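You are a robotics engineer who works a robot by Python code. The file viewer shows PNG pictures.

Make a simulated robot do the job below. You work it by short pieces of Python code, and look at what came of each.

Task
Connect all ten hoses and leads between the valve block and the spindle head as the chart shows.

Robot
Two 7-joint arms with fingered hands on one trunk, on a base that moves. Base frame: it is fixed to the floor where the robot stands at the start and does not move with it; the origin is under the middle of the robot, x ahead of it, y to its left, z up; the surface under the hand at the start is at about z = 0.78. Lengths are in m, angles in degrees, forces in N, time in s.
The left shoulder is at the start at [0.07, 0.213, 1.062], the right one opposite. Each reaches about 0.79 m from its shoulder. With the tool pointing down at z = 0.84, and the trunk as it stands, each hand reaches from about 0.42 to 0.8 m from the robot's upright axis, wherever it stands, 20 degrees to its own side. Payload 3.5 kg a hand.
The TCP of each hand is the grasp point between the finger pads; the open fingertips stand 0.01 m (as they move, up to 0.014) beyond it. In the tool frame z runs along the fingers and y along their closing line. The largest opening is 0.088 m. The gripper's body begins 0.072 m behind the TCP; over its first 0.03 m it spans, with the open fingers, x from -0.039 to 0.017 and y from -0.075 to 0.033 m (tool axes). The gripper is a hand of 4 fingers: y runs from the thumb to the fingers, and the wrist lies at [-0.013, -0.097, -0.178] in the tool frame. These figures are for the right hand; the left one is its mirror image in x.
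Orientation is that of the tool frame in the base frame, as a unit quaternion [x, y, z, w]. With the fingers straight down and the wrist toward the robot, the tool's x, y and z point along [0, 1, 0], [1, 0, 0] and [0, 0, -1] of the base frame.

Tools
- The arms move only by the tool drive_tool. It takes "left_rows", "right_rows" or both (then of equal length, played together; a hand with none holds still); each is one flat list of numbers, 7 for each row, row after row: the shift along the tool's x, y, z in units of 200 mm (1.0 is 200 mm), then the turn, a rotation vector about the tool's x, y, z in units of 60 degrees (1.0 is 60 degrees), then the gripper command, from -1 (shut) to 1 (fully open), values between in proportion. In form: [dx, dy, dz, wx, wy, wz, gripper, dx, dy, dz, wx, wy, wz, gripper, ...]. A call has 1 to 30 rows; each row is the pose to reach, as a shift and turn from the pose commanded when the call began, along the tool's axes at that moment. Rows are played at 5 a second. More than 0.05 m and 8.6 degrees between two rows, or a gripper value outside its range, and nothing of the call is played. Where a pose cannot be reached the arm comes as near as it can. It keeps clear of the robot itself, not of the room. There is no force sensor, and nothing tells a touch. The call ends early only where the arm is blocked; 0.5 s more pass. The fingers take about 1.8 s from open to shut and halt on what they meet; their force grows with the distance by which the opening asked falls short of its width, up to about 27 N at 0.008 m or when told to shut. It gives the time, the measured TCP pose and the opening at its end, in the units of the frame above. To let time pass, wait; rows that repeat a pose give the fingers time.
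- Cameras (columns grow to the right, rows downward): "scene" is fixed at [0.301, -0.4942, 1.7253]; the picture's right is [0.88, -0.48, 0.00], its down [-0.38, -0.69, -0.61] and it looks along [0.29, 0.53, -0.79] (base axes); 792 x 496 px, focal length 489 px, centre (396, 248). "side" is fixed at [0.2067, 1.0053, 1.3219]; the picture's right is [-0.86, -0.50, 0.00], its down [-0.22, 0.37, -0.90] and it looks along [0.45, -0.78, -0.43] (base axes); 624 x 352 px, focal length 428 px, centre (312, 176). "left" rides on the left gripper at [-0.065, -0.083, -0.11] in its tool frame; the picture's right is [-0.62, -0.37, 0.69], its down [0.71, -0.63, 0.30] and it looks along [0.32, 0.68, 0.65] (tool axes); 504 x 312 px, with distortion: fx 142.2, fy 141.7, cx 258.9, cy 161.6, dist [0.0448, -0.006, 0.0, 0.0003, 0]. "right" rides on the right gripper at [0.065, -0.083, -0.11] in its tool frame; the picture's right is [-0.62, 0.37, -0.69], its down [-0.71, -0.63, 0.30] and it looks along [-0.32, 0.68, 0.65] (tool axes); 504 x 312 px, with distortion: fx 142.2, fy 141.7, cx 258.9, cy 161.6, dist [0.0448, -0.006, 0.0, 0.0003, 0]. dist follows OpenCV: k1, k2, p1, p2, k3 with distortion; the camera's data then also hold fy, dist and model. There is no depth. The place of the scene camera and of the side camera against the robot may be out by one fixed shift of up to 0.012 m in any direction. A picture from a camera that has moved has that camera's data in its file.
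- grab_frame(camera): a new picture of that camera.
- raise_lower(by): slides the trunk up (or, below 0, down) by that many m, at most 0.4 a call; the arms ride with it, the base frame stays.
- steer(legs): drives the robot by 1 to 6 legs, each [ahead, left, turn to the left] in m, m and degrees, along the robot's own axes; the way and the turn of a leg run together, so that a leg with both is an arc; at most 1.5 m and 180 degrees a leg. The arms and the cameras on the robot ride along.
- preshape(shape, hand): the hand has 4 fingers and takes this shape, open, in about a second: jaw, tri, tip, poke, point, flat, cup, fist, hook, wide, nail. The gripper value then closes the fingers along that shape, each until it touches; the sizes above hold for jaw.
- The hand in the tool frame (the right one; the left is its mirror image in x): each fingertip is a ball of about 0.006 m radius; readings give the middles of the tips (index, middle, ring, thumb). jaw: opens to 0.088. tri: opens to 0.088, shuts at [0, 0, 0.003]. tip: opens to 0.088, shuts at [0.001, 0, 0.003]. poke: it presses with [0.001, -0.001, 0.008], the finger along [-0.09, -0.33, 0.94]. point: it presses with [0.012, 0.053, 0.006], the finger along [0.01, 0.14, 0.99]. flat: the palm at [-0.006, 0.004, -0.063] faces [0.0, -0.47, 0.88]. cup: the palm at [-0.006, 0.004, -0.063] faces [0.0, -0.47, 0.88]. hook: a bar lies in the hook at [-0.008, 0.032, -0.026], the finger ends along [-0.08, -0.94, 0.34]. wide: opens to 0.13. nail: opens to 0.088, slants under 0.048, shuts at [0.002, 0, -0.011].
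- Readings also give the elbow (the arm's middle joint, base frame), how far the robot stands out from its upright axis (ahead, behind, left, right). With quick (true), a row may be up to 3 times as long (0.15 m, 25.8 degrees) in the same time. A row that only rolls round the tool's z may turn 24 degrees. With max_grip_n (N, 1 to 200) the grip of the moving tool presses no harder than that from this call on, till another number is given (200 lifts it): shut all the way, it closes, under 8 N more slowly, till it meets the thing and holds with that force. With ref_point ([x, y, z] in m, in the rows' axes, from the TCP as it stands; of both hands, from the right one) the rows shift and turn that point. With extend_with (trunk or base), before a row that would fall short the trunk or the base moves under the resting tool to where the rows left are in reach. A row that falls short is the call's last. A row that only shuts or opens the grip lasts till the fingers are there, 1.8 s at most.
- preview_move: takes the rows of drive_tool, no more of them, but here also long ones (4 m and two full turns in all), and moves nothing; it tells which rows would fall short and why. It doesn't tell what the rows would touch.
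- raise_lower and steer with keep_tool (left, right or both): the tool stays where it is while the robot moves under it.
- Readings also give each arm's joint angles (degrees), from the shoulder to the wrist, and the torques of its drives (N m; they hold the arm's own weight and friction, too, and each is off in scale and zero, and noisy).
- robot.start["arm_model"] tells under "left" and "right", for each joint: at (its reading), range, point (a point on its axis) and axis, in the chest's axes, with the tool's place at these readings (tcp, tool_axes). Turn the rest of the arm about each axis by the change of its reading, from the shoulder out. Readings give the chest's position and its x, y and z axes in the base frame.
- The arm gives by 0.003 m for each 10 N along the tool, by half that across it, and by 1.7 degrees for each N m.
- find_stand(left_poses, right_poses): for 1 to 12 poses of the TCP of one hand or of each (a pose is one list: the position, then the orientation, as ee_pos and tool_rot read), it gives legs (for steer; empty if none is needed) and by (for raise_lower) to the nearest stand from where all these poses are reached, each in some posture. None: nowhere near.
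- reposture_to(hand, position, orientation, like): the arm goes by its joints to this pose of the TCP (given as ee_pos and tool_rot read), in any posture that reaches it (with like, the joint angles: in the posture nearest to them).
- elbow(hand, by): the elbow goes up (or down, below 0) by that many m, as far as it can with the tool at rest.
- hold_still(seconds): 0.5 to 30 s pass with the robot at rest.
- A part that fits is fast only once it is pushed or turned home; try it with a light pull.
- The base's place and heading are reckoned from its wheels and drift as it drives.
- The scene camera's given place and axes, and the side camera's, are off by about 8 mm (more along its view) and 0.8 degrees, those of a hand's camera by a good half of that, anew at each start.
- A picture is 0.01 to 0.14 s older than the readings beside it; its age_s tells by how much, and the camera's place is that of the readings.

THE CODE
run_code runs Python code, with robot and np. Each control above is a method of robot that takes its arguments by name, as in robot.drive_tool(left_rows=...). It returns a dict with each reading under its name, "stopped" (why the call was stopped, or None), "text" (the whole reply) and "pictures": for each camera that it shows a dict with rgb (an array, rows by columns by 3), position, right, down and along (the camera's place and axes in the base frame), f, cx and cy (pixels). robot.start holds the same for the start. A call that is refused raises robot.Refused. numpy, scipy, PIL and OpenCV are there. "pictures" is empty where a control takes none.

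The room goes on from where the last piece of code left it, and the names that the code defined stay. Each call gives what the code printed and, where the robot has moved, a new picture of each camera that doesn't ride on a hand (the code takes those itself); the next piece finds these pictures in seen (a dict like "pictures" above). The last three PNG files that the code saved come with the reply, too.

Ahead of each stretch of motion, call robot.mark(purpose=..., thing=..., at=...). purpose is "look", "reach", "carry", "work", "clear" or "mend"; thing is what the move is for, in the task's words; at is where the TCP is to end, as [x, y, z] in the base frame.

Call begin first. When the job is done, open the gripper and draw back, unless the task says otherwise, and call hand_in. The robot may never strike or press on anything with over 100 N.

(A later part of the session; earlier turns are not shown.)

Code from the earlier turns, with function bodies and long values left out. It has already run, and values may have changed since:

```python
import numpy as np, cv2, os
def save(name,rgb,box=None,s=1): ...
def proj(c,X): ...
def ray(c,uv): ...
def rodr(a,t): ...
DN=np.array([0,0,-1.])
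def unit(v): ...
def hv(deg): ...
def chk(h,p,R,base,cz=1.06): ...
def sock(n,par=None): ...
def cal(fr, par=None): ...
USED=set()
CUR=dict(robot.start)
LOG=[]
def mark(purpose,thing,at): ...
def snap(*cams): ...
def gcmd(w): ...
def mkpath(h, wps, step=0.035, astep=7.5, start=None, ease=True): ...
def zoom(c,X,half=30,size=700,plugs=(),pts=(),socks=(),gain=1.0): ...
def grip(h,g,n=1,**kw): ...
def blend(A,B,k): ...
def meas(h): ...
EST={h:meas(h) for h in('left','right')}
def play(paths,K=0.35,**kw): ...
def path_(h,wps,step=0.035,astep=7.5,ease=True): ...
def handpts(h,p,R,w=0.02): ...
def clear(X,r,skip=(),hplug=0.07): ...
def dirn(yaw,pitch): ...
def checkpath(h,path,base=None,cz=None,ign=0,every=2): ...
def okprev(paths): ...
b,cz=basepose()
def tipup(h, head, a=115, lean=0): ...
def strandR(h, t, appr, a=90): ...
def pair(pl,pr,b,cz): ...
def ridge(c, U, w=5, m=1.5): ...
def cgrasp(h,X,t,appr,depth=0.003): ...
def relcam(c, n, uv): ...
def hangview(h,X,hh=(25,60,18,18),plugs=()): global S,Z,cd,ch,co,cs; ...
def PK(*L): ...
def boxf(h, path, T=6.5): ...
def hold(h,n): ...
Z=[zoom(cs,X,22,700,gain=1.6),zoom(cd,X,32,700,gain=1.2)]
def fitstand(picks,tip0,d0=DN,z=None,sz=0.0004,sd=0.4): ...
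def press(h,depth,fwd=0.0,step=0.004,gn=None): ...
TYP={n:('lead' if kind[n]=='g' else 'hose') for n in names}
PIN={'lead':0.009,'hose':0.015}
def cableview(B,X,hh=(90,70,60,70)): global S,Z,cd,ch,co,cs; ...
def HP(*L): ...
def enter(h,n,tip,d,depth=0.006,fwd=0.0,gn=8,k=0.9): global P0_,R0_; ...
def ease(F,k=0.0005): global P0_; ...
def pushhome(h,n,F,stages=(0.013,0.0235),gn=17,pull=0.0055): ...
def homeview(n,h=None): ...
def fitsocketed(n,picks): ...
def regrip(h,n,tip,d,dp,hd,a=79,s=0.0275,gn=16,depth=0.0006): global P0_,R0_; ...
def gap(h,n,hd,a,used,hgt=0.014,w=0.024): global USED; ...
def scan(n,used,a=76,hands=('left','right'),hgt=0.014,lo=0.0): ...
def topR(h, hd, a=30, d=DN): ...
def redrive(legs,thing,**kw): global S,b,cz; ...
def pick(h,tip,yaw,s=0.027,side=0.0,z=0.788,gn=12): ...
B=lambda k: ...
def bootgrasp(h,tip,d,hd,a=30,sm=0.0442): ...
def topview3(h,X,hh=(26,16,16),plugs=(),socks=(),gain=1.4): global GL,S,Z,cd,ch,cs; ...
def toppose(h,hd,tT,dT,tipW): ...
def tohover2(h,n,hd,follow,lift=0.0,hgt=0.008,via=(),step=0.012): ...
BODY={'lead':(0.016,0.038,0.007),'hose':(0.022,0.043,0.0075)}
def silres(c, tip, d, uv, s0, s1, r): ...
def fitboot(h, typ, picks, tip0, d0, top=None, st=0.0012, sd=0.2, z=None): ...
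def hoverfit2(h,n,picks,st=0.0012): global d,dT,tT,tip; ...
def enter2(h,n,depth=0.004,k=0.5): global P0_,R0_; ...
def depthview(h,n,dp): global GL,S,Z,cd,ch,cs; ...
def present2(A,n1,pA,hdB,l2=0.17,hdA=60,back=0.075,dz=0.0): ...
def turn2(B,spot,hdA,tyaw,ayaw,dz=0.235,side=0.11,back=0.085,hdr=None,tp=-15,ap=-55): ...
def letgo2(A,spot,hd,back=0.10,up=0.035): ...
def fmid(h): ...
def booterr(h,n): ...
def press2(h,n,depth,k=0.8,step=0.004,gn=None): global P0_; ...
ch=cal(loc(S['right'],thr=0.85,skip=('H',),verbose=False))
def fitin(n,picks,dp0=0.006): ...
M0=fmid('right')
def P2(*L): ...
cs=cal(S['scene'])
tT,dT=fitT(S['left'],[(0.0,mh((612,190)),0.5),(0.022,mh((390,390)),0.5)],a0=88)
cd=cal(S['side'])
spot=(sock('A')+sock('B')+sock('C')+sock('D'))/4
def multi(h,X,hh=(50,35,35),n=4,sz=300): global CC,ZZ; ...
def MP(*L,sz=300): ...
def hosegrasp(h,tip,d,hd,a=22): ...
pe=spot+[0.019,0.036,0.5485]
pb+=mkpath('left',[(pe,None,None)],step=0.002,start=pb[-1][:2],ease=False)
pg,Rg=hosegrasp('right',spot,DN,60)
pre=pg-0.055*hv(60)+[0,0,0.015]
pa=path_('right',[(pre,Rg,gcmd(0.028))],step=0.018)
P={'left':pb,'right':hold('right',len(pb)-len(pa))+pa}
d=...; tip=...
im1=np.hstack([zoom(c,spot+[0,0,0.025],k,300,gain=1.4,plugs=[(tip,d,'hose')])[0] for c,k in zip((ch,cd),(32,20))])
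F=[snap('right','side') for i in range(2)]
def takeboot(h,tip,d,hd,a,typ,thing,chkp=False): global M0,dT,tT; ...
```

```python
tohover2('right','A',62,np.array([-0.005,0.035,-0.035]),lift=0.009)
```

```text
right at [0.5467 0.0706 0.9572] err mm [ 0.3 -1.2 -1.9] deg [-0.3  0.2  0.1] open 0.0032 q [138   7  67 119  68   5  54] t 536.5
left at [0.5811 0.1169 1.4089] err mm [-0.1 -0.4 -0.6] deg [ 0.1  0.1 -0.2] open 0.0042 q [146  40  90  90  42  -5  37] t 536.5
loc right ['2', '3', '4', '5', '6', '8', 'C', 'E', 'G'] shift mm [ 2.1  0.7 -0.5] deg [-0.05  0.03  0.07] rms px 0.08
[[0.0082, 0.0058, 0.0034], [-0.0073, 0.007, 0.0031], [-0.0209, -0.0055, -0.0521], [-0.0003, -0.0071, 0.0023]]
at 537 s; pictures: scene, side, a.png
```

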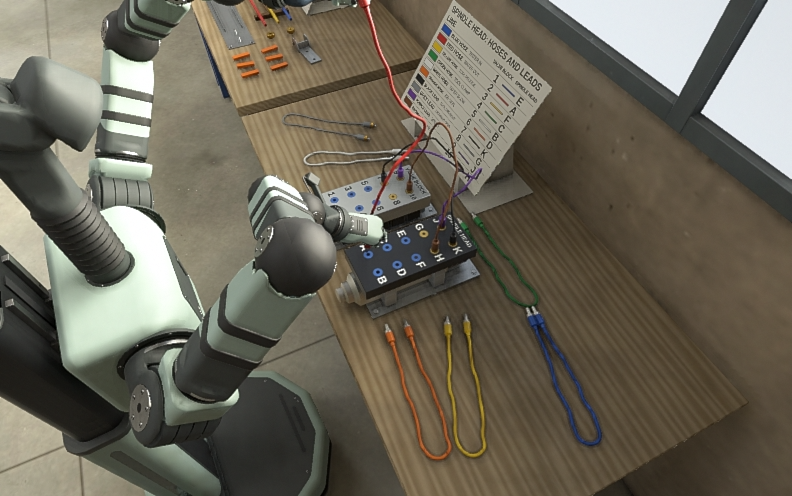

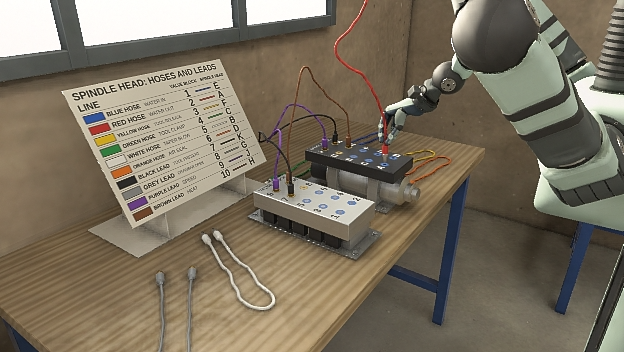

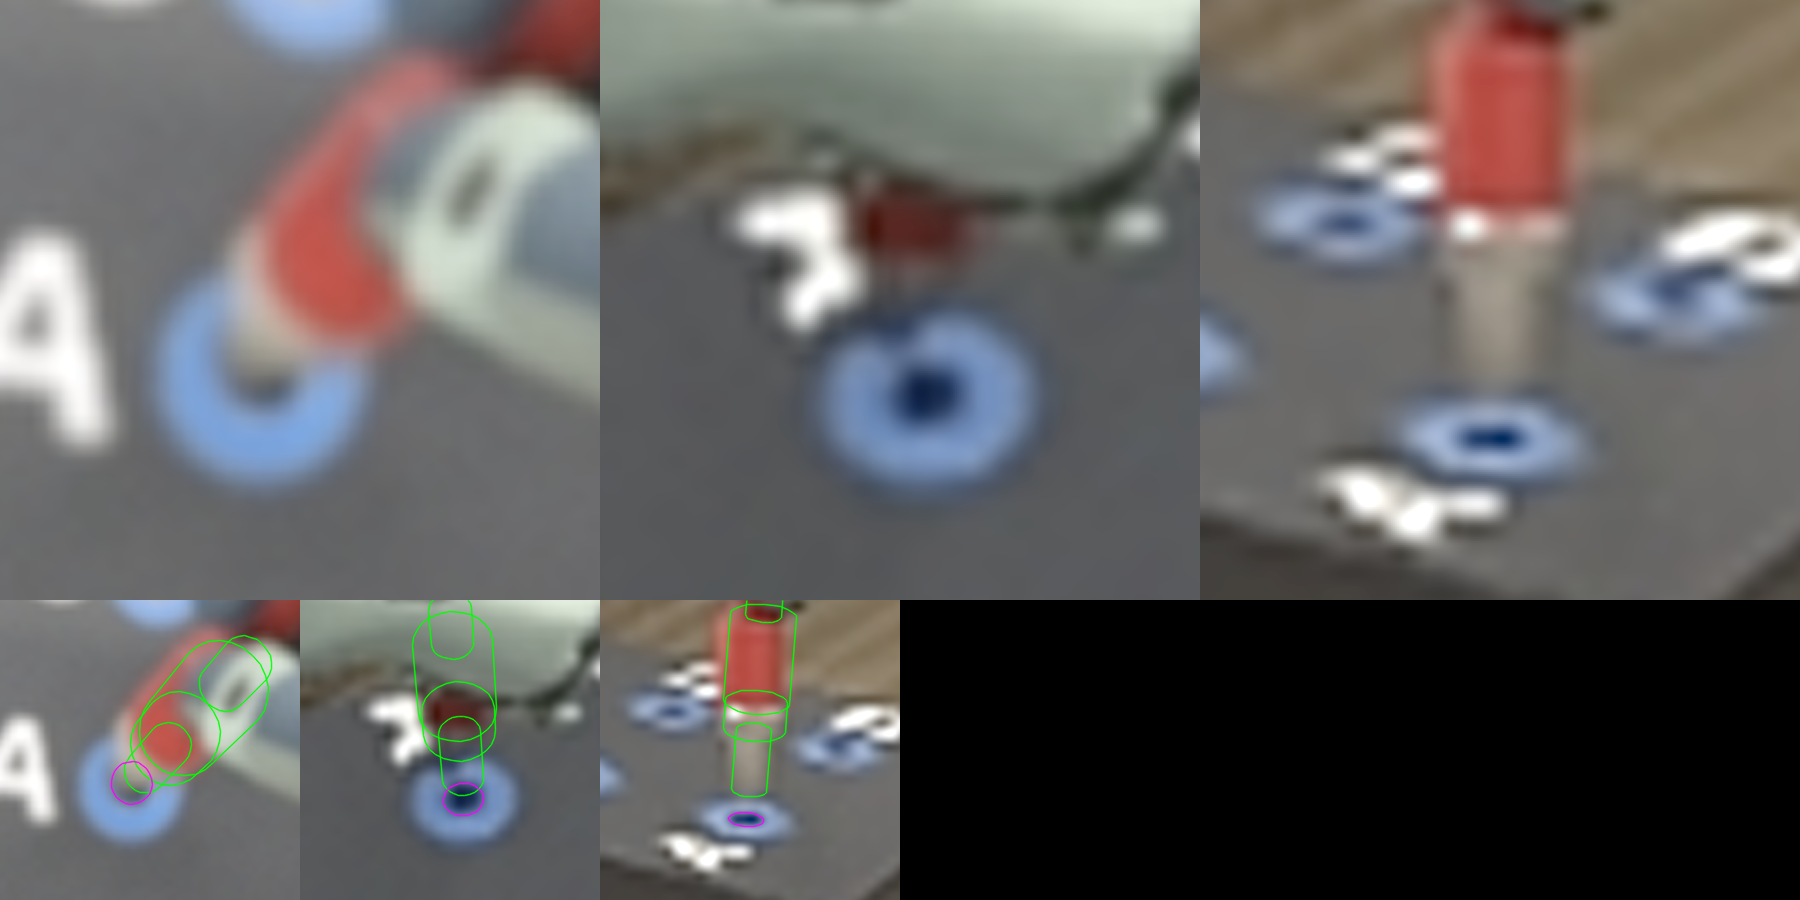

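```python
cd=relcam(cd,'A',Z[2][1]((1492-1200,438))); cs=relcam(cs,'A',Z[1][1]((927-600,395)))
hoverfit2('right','A',HP((0,'s',262,215,0.5),(0,'s',335,110,0.5),(0,'s',262,275,0.5),(0,'s',345,350,0.5),(0,'s',405,315,0.5),(0,0.0,262,345,1.0),
   (1,0.022,915,228,0.6),(1,0.0,895,325,0.9),
   (2,'s',1440,80,0.4),(2,'s',1440,190,0.4),(2,'s',1574,80,0.4),(2,'s',1570,190,0.4),(2,0.022,1505,205,0.5),(2,0.0,1497,378,0.6)),st=0.002); M0=fmid('right')
```

```text
res [ 0.1  0.4  0.   0.   0.3  0.6 -0.4  0.6 -0.3  0.2  0.3 -0.4 -1.9  0.7  0.9  0.1 -0.3 -0.1 -0.1 -0.2  0.4  0.   0.8] sd mm [0.8 0.8 0.8] deg [1.9 1.4] d [-0.054  0.016 -0.998]
offset mm [-0.8  1.8  7.1] tipT [-19.   -3.   51.2] dT [-0.38 -0.05  0.92]
at 537 s; pictures: a.png
```

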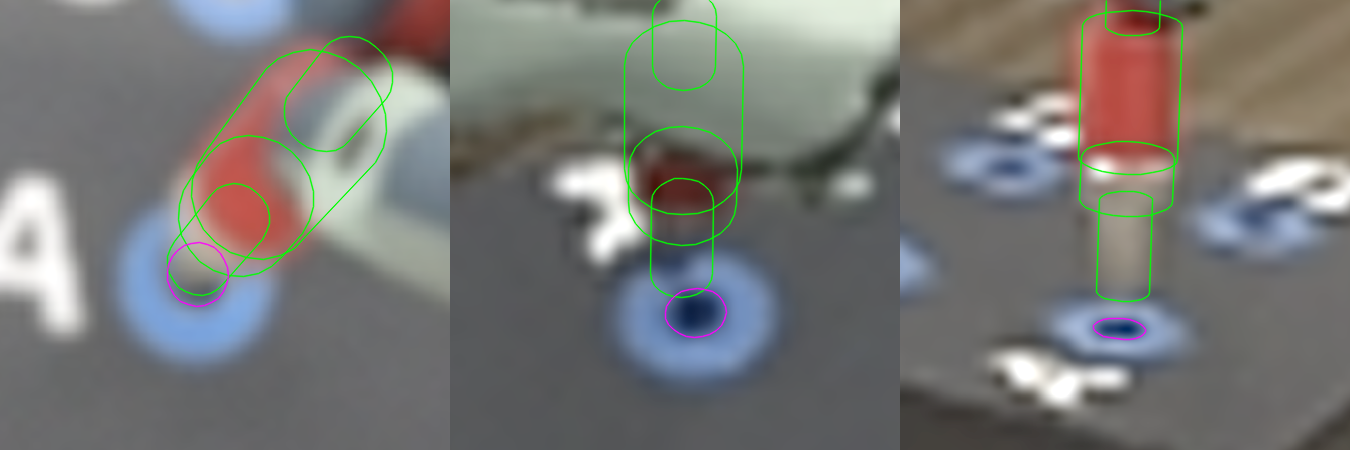

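```python
OFF=EST['right'][0]-meas('right')[0]; print(OFF*1000)
def booterr(h,n):
    p,R=meas(h); s_=BODY[TYP[n]][1]+0.009; e=p+OFF+R@(tT-s_*dT+fmid(h)-M0)-sock(n); e[2]-=s_; return e
enter2('right','A',depth=0.006,k=0.7); print(booterr('right','A')*1000)
```

```text
[1.4375 1.3333 0.8157]
right at [0.5447 0.0695 0.9469] err mm [-2.2 -1.2  1.9] deg [-0.1  0.2  0. ] open 0.0035 q [137   5  66 121  69   9  58] t 537.7
force [ 0.1  0.2 -2.6] [[8.2, 5.8, 3.4], [-7.3, 7.0, 3.1], [-0.3, -7.1, 2.3]]
loc right ['2', '4', '5', '6', '8', 'C', 'E', 'G'] shift mm [0.4 0.1 1.6] deg [-0.06  0.03  0.01] rms px 0.08
[ 0.0773 -0.1416 -3.272 ]
at 538 s; pictures: scene, side, a.png
```

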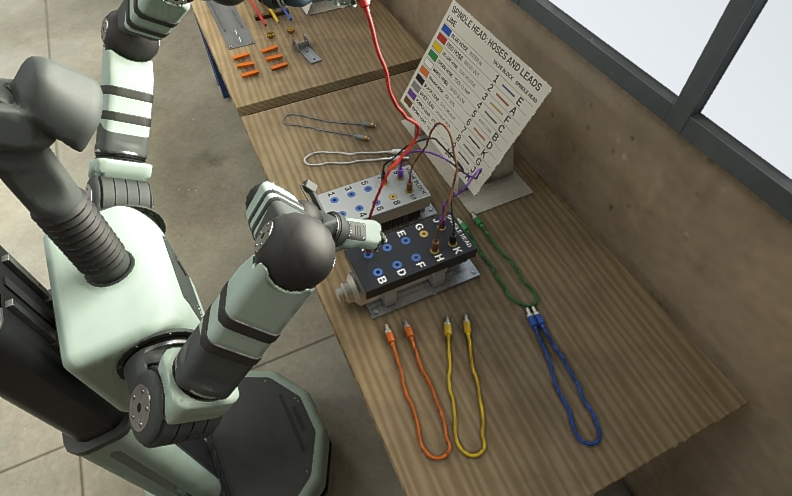

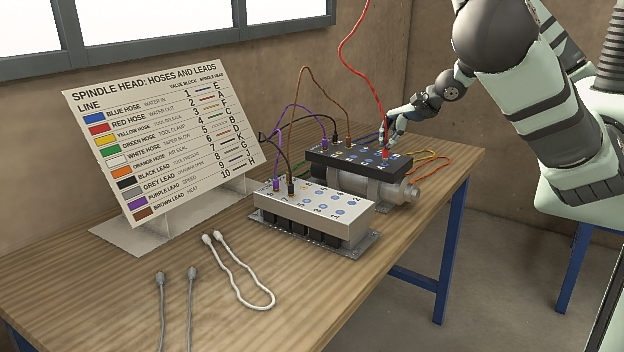

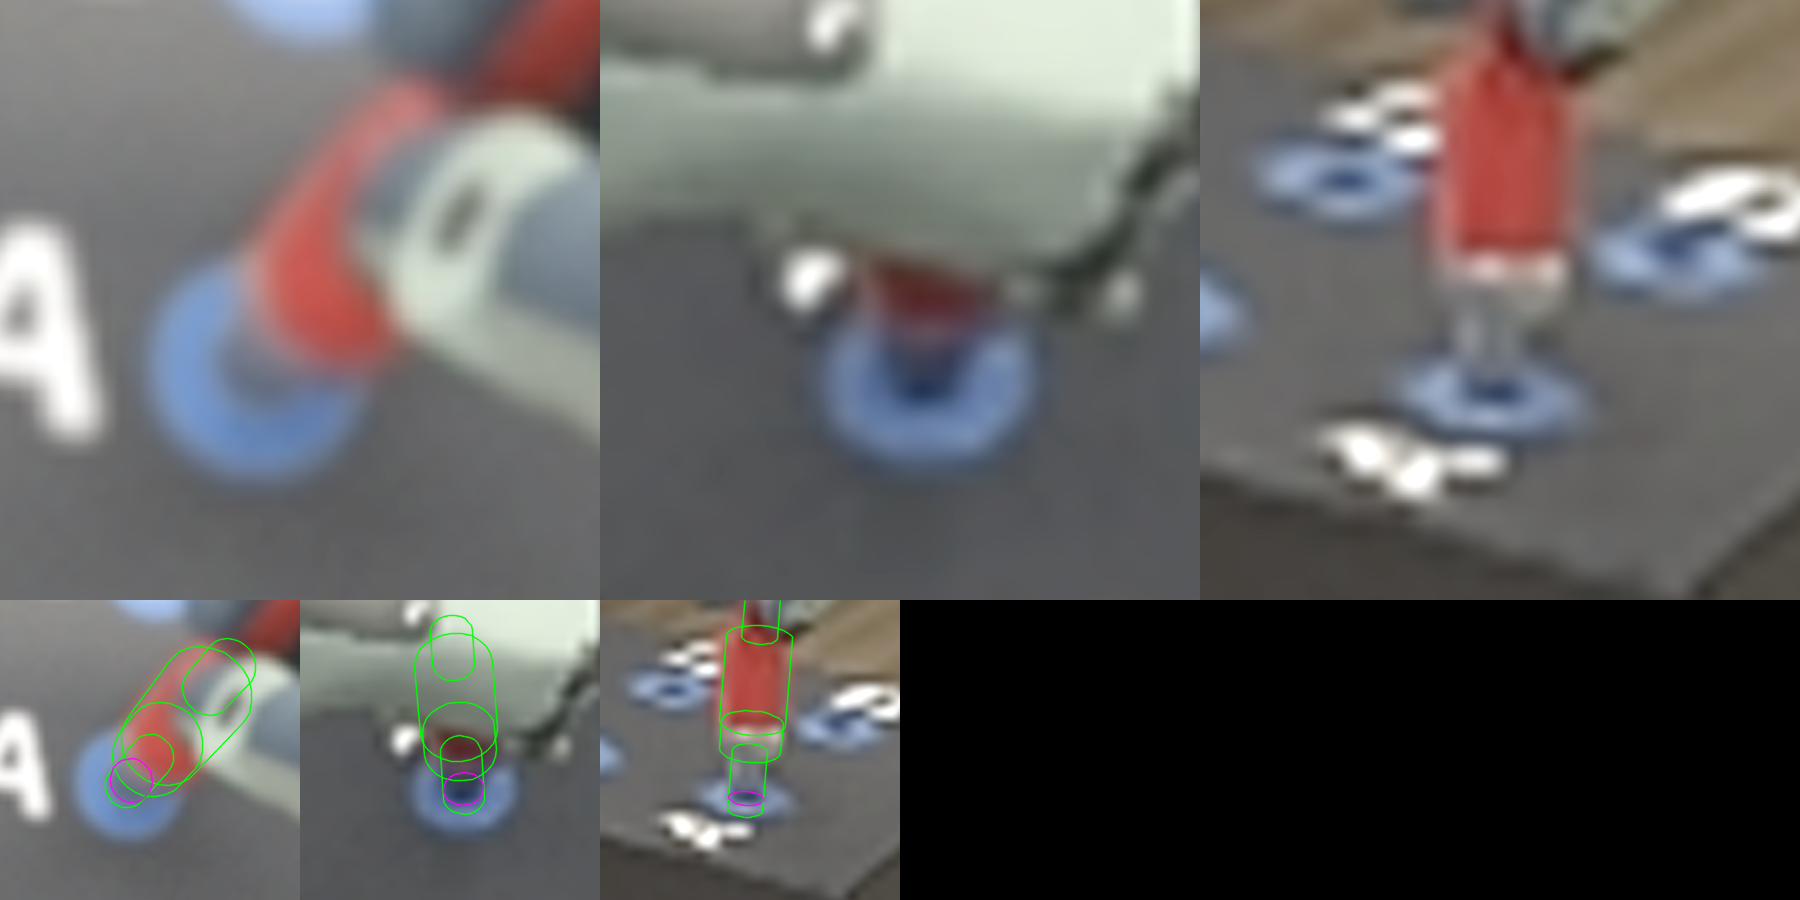

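```python
def drivehome(h,n,first=None,fmax=33):
    L=PIN[TYP[n]]; c=first or L+0.003; last=None
    for i in range(6):
        F,e=press2(h,n,c,step=0.005)
        if last is not None and e[2]<-L+0.0005 and last[1]-e[2]<0.0016 and last[0]-F[2]>4: print('bottomed'); break
        if -F[2]>fmax or (i==0 and e[2]>-0.0045): print('stop'); break
        last=(F[2],e[2]); c+=0.008 if e[2]>-L+0.001 else 0.007
    depthview(h,n,L); return F,e
F,e=drivehome('right','A')
```

```text
cmd 18 force [ -0.    0.7 -14. ] depth [-0.2  0.6 11.7] open 0.0042 [[7.2, 5.1, 3.0], [-8.2, 6.0, 2.1], [-0.3, -7.1, 2.3]] t 538.9
   boot off / tip depth mm [  1.7   0.3 -10.7]
cmd 26 force [ -1.2   0.2 -17. ] depth [ 1.4 -0.3 16.5] open 0.0052 [[7.2, 5.1, 3.0], [-6.7, 7.0, 1.5], [-0.3, -7.1, 2.3]] t 539.8
   boot off / tip depth mm [ -0.8   1.1 -15.3]
cmd 33 force [ -0.8  -1.8 -28.8] depth [ 0.4 -0.7 18. ] open 0.0047 [[6.2, 3.6, 3.3], [-6.8, 6.6, 1.6], [1.1, -6.5, 2.5]] t 540.8
   boot off / tip depth mm [  0.9   1.1 -16.7]
bottomed
at 541 s; pictures: scene, side, a.png
```

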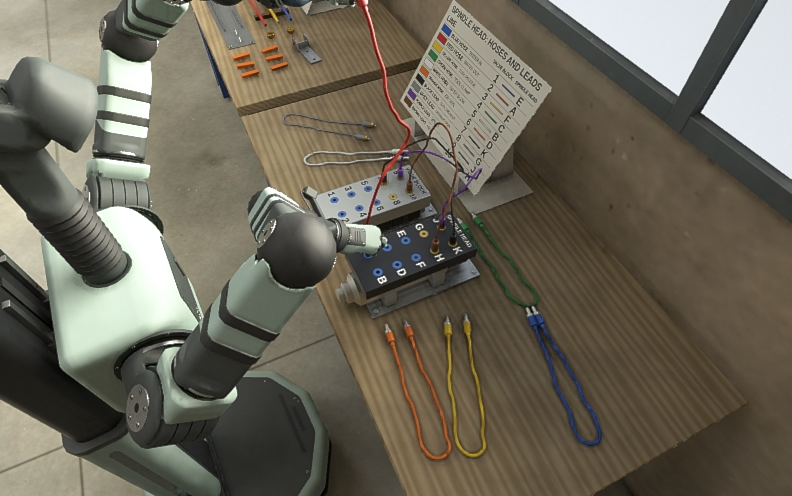

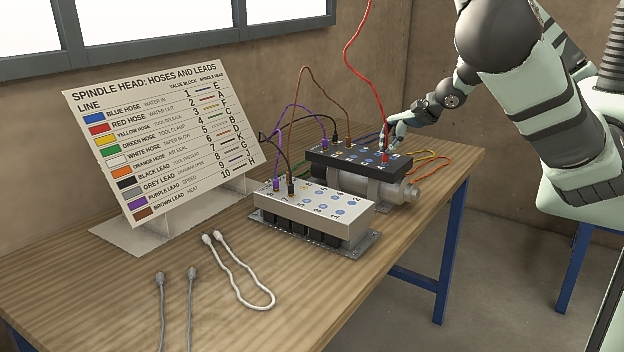

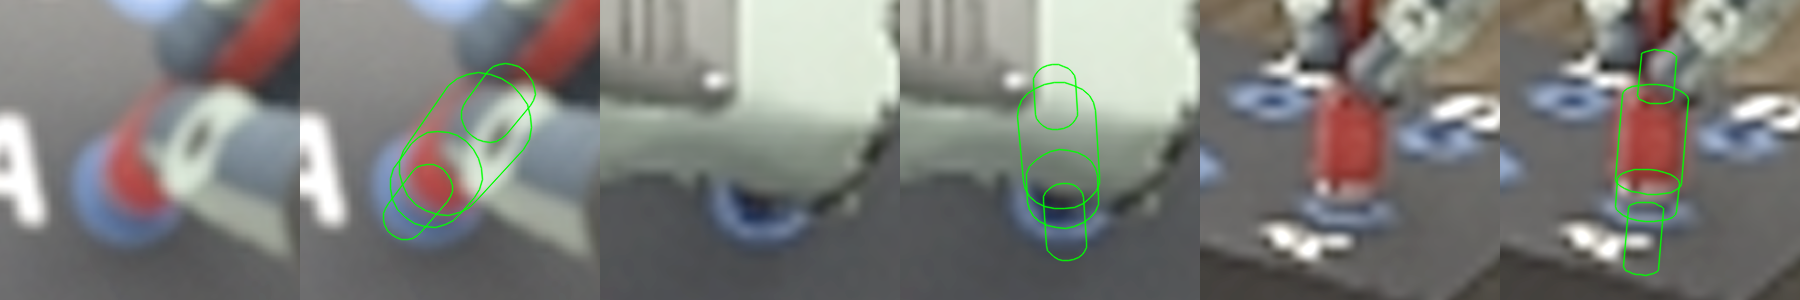

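```python
def pulltest(h,n):
    F,dep=press(h,PIN[TYP[n]]-0.0035,step=0.008); print(booterr(h,n)*1000); depthview(h,n,PIN[TYP[n]])
pulltest('right','A')
spot=(sock('1')+sock('2')+sock('3')+sock('4'))/4; print(spot)
for tp,ap in ((-15,-55),(-30,-50),(-45,-40)):
  for ty in (125,148):
    RH=strandR('right',dirn(ty,tp),dirn(ty-90,ap)); pH=spot-0.065*hv(ty)+[0,0,0.205]
    print(tp,ty,[pair(hosegrasp('left',spot,dd,-88,25),(pH,RH),b,cz)[0] for dd in (DN,dirn(ty,-72))])
for off in ((0.05,0.33,0.39),(0.06,0.27,0.435),(0.10,0.22,0.455)):
    pA=sock('A')+off; u=unit(pA-sock('A')-[0,0,0.04]); X=pA-0.205*unit(u+[0,0,0.3]); print(np.linalg.norm(pA-sock('A')-[0,0,0.04]).round(3),X.round(3),pair((pA,tipup('left',-60,92)),cgrasp('right',X,unit(u+[0,0,0.1]),dirn(55,-33)),b,cz))
```

```text
cmd 12 force [ 0.3 -2.1  4.9] depth [ 2.3 -1.1 12.1] open 0.0017 [[7.1, 4.5, 2.9], [-7.9, 6.9, 2.3], [-0.4, -6.9, 2.5]] t 541.9
[ -1.3508   0.8314 -11.2415]
[0.5822 0.2558 0.8604]
-15 125 ['L m24 e0.000 R m29 e0.000 gap 0.034 cam/cam', 'L m34 e0.000 R m29 e0.000 gap 0.018 cam/th3']
-15 148 ['L m24 e0.000 R m32 e0.000 gap 0.066 cam/cam', 'L m36 e0.000 R m32 e0.000 gap 0.033 cam/th3']
-30 125 ['L m24 e0.000 R m30 e0.000 gap 0.033 cam/cam', 'L m34 e0.000 R m30 e0.000 gap 0.009 cam/th3']
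-30 148 ['L m24 e0.000 R m34 e0.000 gap 0.068 cam/cam', 'L m36 e0.000 R m34 e0.000 gap 0.026 cam/palm1']
-45 125 ['L m24 e0.000 R m32 e0.000 gap 0.049 cam/palm1', 'L m34 e0.000 R m32 e0.000 gap -0.001 cam/palm1']
-45 148 ['L m24 e0.000 R m33 e0.000 gap 0.071 cam/knI', 'L m36 e0.000 R m33 e0.000 gap 0.013 cam/knI']
0.484 [0.58  0.29  1.116] ('L m37 e0.000 R m6 e0.000 gap 0.137 th2/cam', array([133.,  80.,  94.,  99.,  45.,  -9.,  12.]), array([140., -17.,  78.,  83.,  66.,  20.,  54.]))
0.482 [0.587 0.252 1.149] ('L m33 e0.000 R m15 e0.000 gap 0.136 th2/cam', array([137.,  69.,  94.,  97.,  48.,  -4.,  19.]), array([143.,  -8.,  78.,  92.,  63.,  21.,  61.]))
0.48 [0.613 0.219 1.163] ('L m33 e0.000 R m20 e0.000 gap 0.126 flange/cam', array([137.,  58.,  91.,  90.,  44.,  -0.,  22.]), array([142.,  -2.,  76.,  91.,  61.,  19.,  62.]))
at 542 s; pictures: scene, side, a.png
```

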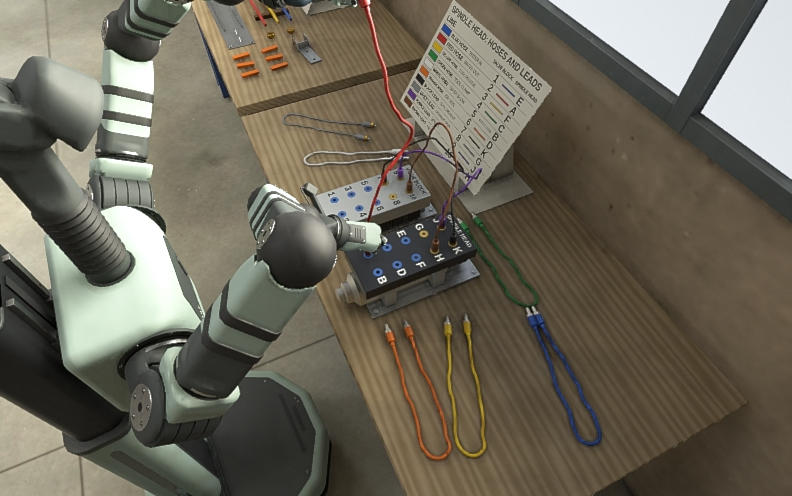

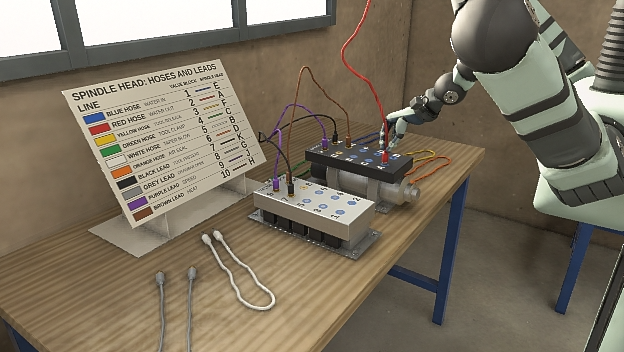

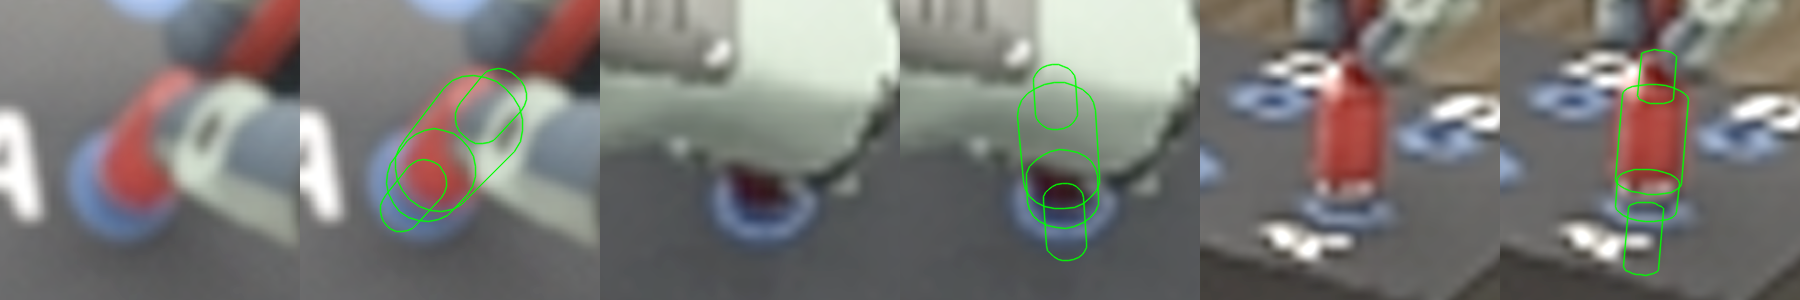

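```python
USED.add('A'); mark('clear','red plug in socket A',EST['right'][0]+[-0.02,-0.03,0.02]); grip('right',gcmd(0.024))
P,X,pre=present2('left','A',sock('A')+[0.08,0.25,0.445],62,l2=0.205,back=0.095)
if okprev(P):
    mark('reach','red hose',pre); play(P)
```

```text
right open 0.0221 tips [[0.0065, 0.0179, 0.0043], [0.0006, -0.0193, 0.003]] t 542.9
right rows 14 min margin 12 ikerr 0.000 closest 0.021 ('th1', 'A', 0)
left rows 12 min margin 26 ikerr 0.000 closest 0.301 ('ringA', 'chart', 11)
0 [0.581 0.117 1.409] [0.542 0.06  0.943] d 0.471 L m28 e0.000 R m20 e0.000 gap 0.244 flange/j5
5 [0.599 0.193 1.395] [0.51  0.06  1.057] d 0.374 L m30 e0.000 R m12 e0.000 gap 0.242 flange/cam
10 [0.626 0.316 1.345] [0.524 0.131 1.169] d 0.275 L m32 e0.000 R m14 e0.000 gap 0.234 flange/cam
13 [0.627 0.323 1.341] [0.555 0.177 1.195] d 0.219 L m33 e0.000 R m18 e0.000 gap 0.185 th/idx
left at [0.6272 0.3231 1.3412] err mm [ 0.2  0.3 -0.2] deg [-0.1 -0.4 -0.1] open 0.0 q [145  64  82  95  42  -4  23] t 546.1
right at [0.5526 0.1765 1.1961] err mm [-2.6 -0.1  1. ] deg [-0.2  0.4 -0. ] open 0.0432 q [154   8  78 108  64  15  69] t 546.1
at 547 s; pictures: scene, side
```

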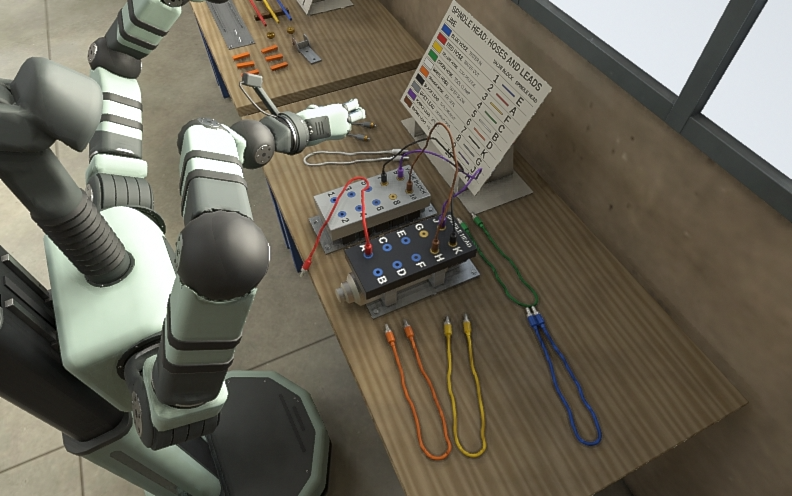

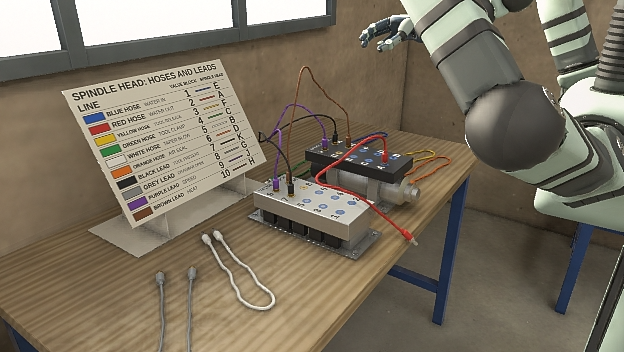

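```python
cableview('right',X,hh=(100,80,80,80))
```

```text
at 550 s; pictures: a.png
```

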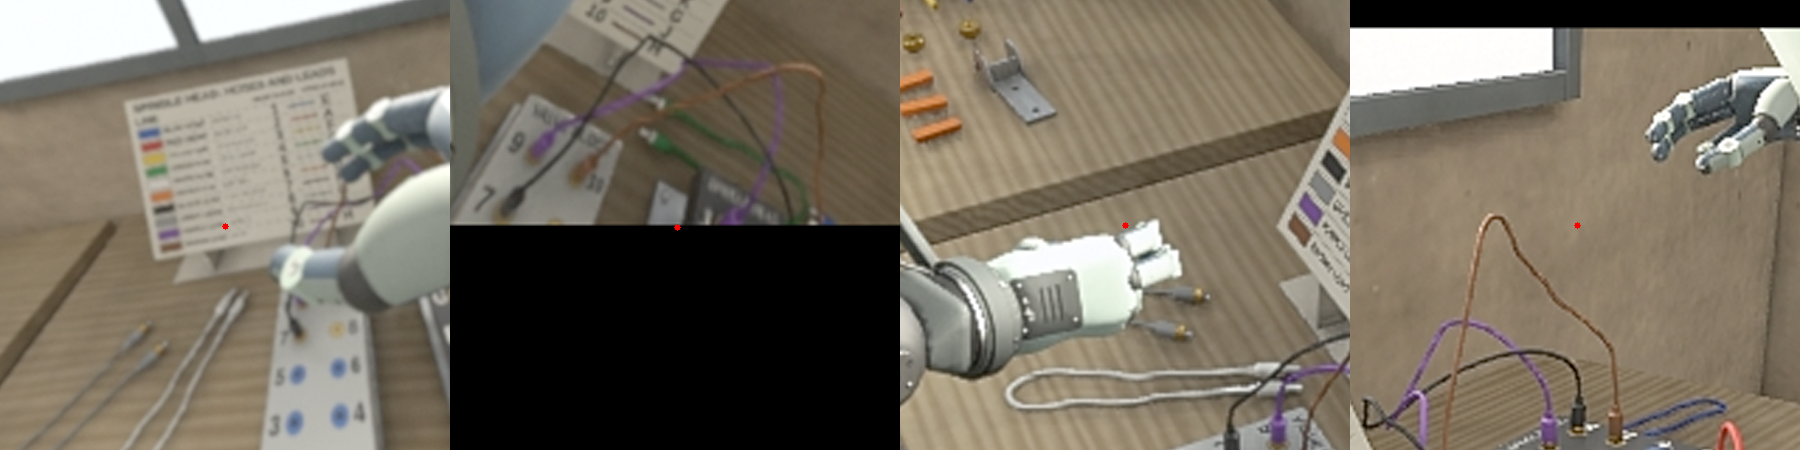

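```python
S=snap(); cd=cal(S['side']); cs=cal(S['scene']); X=np.array([0.53,0.2,0.86])
z1=zoom(cd,X,75,800,gain=1.3); z2=zoom(cs,X,70,800,gain=1.3); save('a.png',np.hstack([z1[0],z2[0]]))
save('b.png',np.hstack([cv2.resize(S['left']['rgb'],None,fx=1.7,fy=1.7),cv2.resize(S['right']['rgb'],None,fx=1.7,fy=1.7)]))
for L in LOG[-22:]:
    f=list(L.values())[0]; rd=f['rd']; print(rd['time_s'],rd['left_opening'],(np.array(rd['left_fingertips'])[[0,1,3]]*1000).round(1).tolist())
```

```text
482.3 0.0 [[-7.2, 0.3, 3.8], [8.0, -3.3, 0.9], [-0.9, -2.7, 2.0]]
489.5 0.034 [[-7.0, 23.0, 3.0], [7.1, 23.6, 2.8], [0.1, -24.2, 3.2]]
491.6 0.034 [[-7.0, 23.0, 3.0], [7.1, 23.6, 2.8], [0.1, -24.2, 3.2]]
495.6 0.0265 [[-6.3, 18.7, 3.1], [6.9, 18.6, 3.3], [0.1, -19.2, 2.5]]
499.2 0.01 [[-7.1, 8.5, 3.2], [7.7, 8.8, 1.9], [0.6, -11.8, 2.5]]
504.2 0.006 [[-7.4, 7.1, 2.9], [7.0, 8.1, 3.5], [0.8, -14.1, 2.7]]
520.9 0.0038 [[-7.5, 7.9, 4.5], [6.9, 6.0, 3.1], [-0.2, -12.5, 2.5]]
520.9 0.0038 [[-7.5, 7.9, 4.5], [6.9, 6.0, 3.1], [-0.2, -12.5, 2.5]]
520.9 0.0038 [[-7.5, 7.9, 4.5], [6.9, 6.0, 3.1], [-0.2, -12.5, 2.5]]
520.9 0.0038 [[-7.5, 7.9, 4.5], [6.9, 6.0, 3.1], [-0.2, -12.5, 2.5]]
520.9 0.0038 [[-7.5, 7.9, 4.5], [6.9, 6.0, 3.1], [-0.2, -12.5, 2.5]]
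520.9 0.0038 [[-7.5, 7.9, 4.5], [6.9, 6.0, 3.1], [-0.2, -12.5, 2.5]]
530.6 0.004 [[-8.1, 7.5, 3.2], [6.9, 6.0, 3.1], [-0.2, -12.5, 2.5]]
530.6 0.004 [[-8.1, 7.5, 3.2], [6.9, 6.0, 3.1], [-0.2, -12.5, 2.5]]
530.6 0.004 [[-8.1, 7.5, 3.2], [6.9, 6.0, 3.1], [-0.2, -12.5, 2.5]]
534.2 0.004 [[-8.1, 7.5, 3.2], [6.9, 6.0, 3.1], [-0.2, -12.5, 2.5]]
536.5 0.0042 [[-6.7, 6.9, 3.5], [8.2, 5.8, 3.3], [0.7, -11.2, 3.5]]
537.7 0.0042 [[-6.7, 6.9, 3.5], [8.2, 5.8, 3.3], [0.7, -11.2, 3.5]]
540.8 0.0046 [[-7.1, 5.2, 3.7], [8.2, 5.8, 3.3], [0.7, -11.2, 3.5]]
541.9 0.0046 [[-7.1, 5.2, 3.7], [8.1, 5.7, 1.9], [0.7, -11.2, 3.5]]
546.1 0.0 [[-6.4, 1.7, 3.1], [7.3, 1.4, 3.7], [0.1, -4.0, 2.5]]
546.1 0.0 [[-6.4, 1.7, 3.1], [7.3, 1.4, 3.7], [0.1, -4.0, 2.5]]
at 553 s; pictures: a.png, b.png
```

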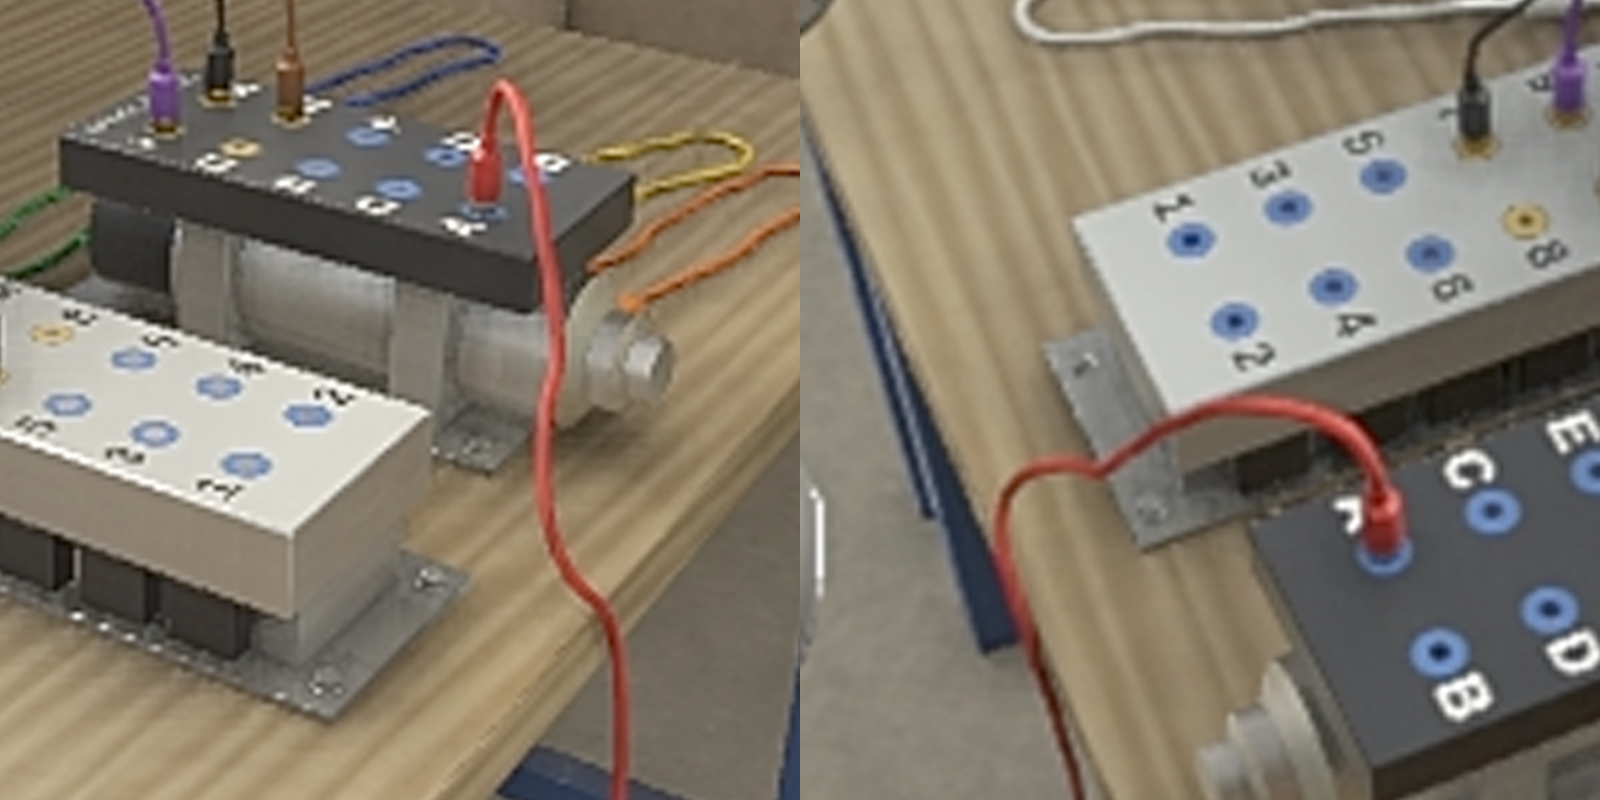

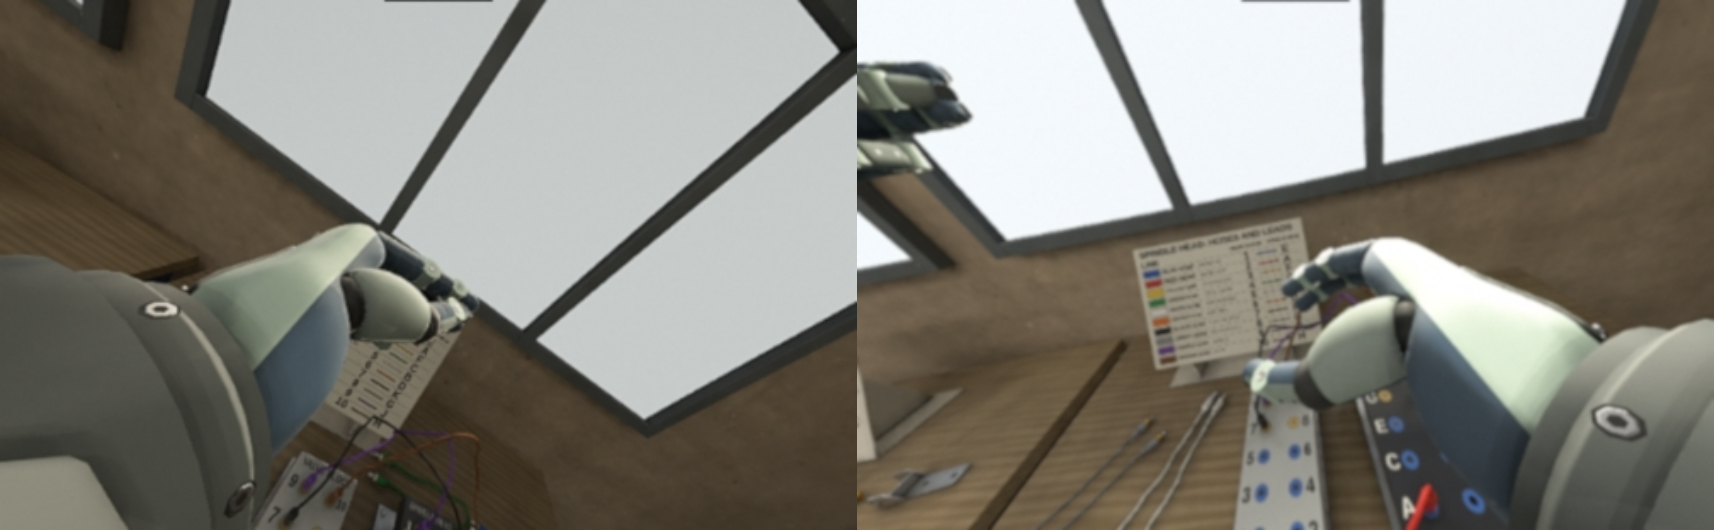

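```python
save('a.png',np.hstack([zoom(cd,np.array([0.45,0.2,0.74]),100,800,gain=1.3)[0],zoom(cs,np.array([0.45,0.2,0.74]),80,800,gain=1.3)[0]]))
z3=zoom(cd,np.array([0.45,0.2,0.74]),100,800); z4=zoom(cs,np.array([0.45,0.2,0.74]),80,800)
sd_=[(492,115),(503,82),(520,115),(532,175),(545,250),(556,320),(552,390),(542,450),(546,520),(562,565),(600,605),(617,660),(621,730),(620,790)]
sc_=[(1378,470),(1345,428),(1290,405),(1230,405),(1170,425),(1125,452),(1098,470),(1060,466),(1015,480),(1002,530),(1012,590),(1035,660),(1058,730),(1075,790)]
U1=ridge(cd,[z1[1](p) for p in sd_],2); U2=ridge(cs,[z2[1]((x-800,y)) for x,y in sc_],2)
for u in U1:
    r=ray(cd,u)[0]; ts=np.linspace(0.6,1.5,900); Pp=cd['position']+ts[:,None]*r; Q=proj(cs,Pp)
    UU=np.array(U2); dense=np.vstack([np.linspace(UU[i],UU[i+1],20) for i in range(len(UU)-1)]); D=np.linalg.norm(Q[:,None]-dense[None],axis=2).min(1)
    idx=[i for i in range(1,899) if D[i]<1.0 and D[i]<=D[i-1] and D[i]<D[i+1]]
    print(np.round(u,1),[Pp[i].round(3).tolist() for i in idx][:4])
```

```text
[385.9 146.2] [[0.537, 0.098, 0.954], [0.546, 0.073, 0.944]]
[387.9 140.7] [[0.538, 0.085, 0.964], [0.543, 0.072, 0.958]]
[391.  146.2] [[0.522, 0.107, 0.96]]
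[393.5 157.4] [[0.506, 0.128, 0.943]]
[395.6 171.5] [[0.492, 0.147, 0.919]]
[397.9 184.6] [[0.479, 0.162, 0.895]]
[396.8 197.7] [[0.472, 0.181, 0.872]]
[395.1 209. ] [[0.467, 0.201, 0.855]]
[396.4 222. ] [[0.455, 0.219, 0.835]]
[399.1 230.5] [[0.446, 0.222, 0.817]]
[405.8 238.2] [[0.436, 0.201, 0.789], [0.436, 0.199, 0.788]]
[409.1 248.4] [[0.433, 0.171, 0.744], [0.434, 0.169, 0.743]]
[409.8 261.5] [[0.431, 0.158, 0.699]]
[409.9 272.7] []
at 553 s; pictures: a.png
```

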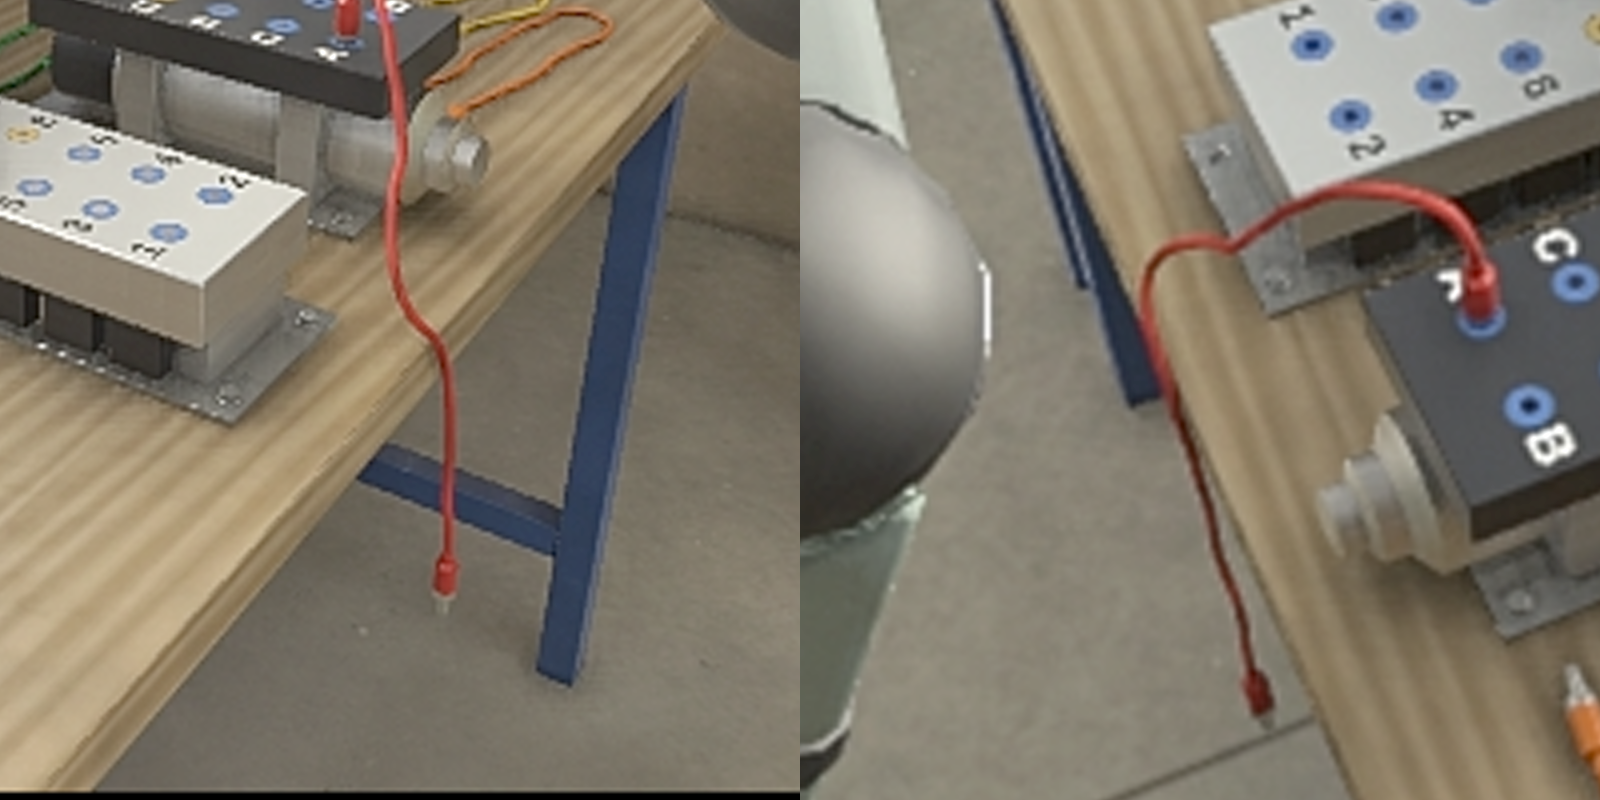

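```python
Xg=np.array([0.453,0.220,0.831]); tg=unit(np.array([-0.42,0.33,-0.82]))
res=[]
for bx,by in ((0.0,0.074),(-0.06,0.074),(-0.12,0.074),(-0.06,0.2),(0.0,0.2),(-0.18,0.074)):
    best=[]
    for hd in (-10,10,30,50):
      for pit in (-15,-35,-55):
        z=dirn(hd,pit); 
        for ro in (0,20,35):
            x=unit(tg-(tg@z)*z); x=rodr(z,np.radians(ro))@x; mis=np.degrees(np.arccos(x@tg))
            if mis>38: continue
            R=np.array([x,np.cross(z,x),z]).T; q,e,m=chk('right',Xg,R,np.array([bx,by,0]),cz)
            if e<0.002:
                Xh,r=handpts('right',Xg,R,0.03); c=clear(Xh,r)[0]
                best.append((round(m),hd,pit,ro,round(mis),round(c[0],3),c[1]))
    print(bx,by,sorted([x for x in best if x[5]>0.008],reverse=True)[:5])
```

```text
0.0 0.074 [(30, 30, -55, 0, 35, np.float64(0.033), 'th'), (28, 30, -35, 20, 27, np.float64(0.027), 'th1'), (28, 30, -35, 0, 18, np.float64(0.024), 'flange'), (27, 10, -55, 0, 29, np.float64(0.035), 'th'), (24, 10, -55, 20, 34, np.float64(0.032), 'th')]
-0.06 0.074 [(28, 30, -35, 20, 27, np.float64(0.027), 'th1'), (28, 30, -35, 0, 18, np.float64(0.024), 'flange'), (28, 30, -55, 0, 35, np.float64(0.033), 'th'), (27, 10, -55, 0, 29, np.float64(0.035), 'th'), (25, 10, -55, 20, 34, np.float64(0.032), 'th')]
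-0.12 0.074 [(26, 30, -35, 20, 27, np.float64(0.027), 'th1'), (26, 30, -35, 0, 18, np.float64(0.024), 'flange'), (25, 30, -15, 0, 1, np.float64(0.028), 'th1'), (25, 30, -55, 0, 35, np.float64(0.033), 'th'), (24, 10, -55, 20, 34, np.float64(0.032), 'th')]
-0.06 0.2 [(36, 30, -55, 0, 35, np.float64(0.033), 'th'), (34, 30, -35, 0, 18, np.float64(0.024), 'flange'), (31, 30, -35, 20, 27, np.float64(0.027), 'th1'), (30, 10, -55, 0, 29, np.float64(0.035), 'th'), (29, 10, -35, 0, 11, np.float64(0.034), 'th')]
0.0 0.2 [(23, 30, -35, 0, 18, np.float64(0.024), 'flange'), (22, 30, -35, 20, 27, np.float64(0.027), 'th1'), (22, 30, -55, 0, 35, np.float64(0.033), 'th'), (18, -10, -55, 20, 31, np.float64(0.033), 'th'), (17, 10, -55, 0, 29, np.float64(0.035), 'th')]
-0.18 0.074 [(22, 30, -35, 20, 27, np.float64(0.027), 'th1'), (22, 30, -35, 0, 18, np.float64(0.024), 'flange'), (21, 10, -35, 0, 11, np.float64(0.034), 'th'), (21, 10, -55, 20, 34, np.float64(0.032), 'th'), (20, 30, -55, 0, 35, np.float64(0.033), 'th')]
at 553 s; pictures: none, as the robot has not moved
```

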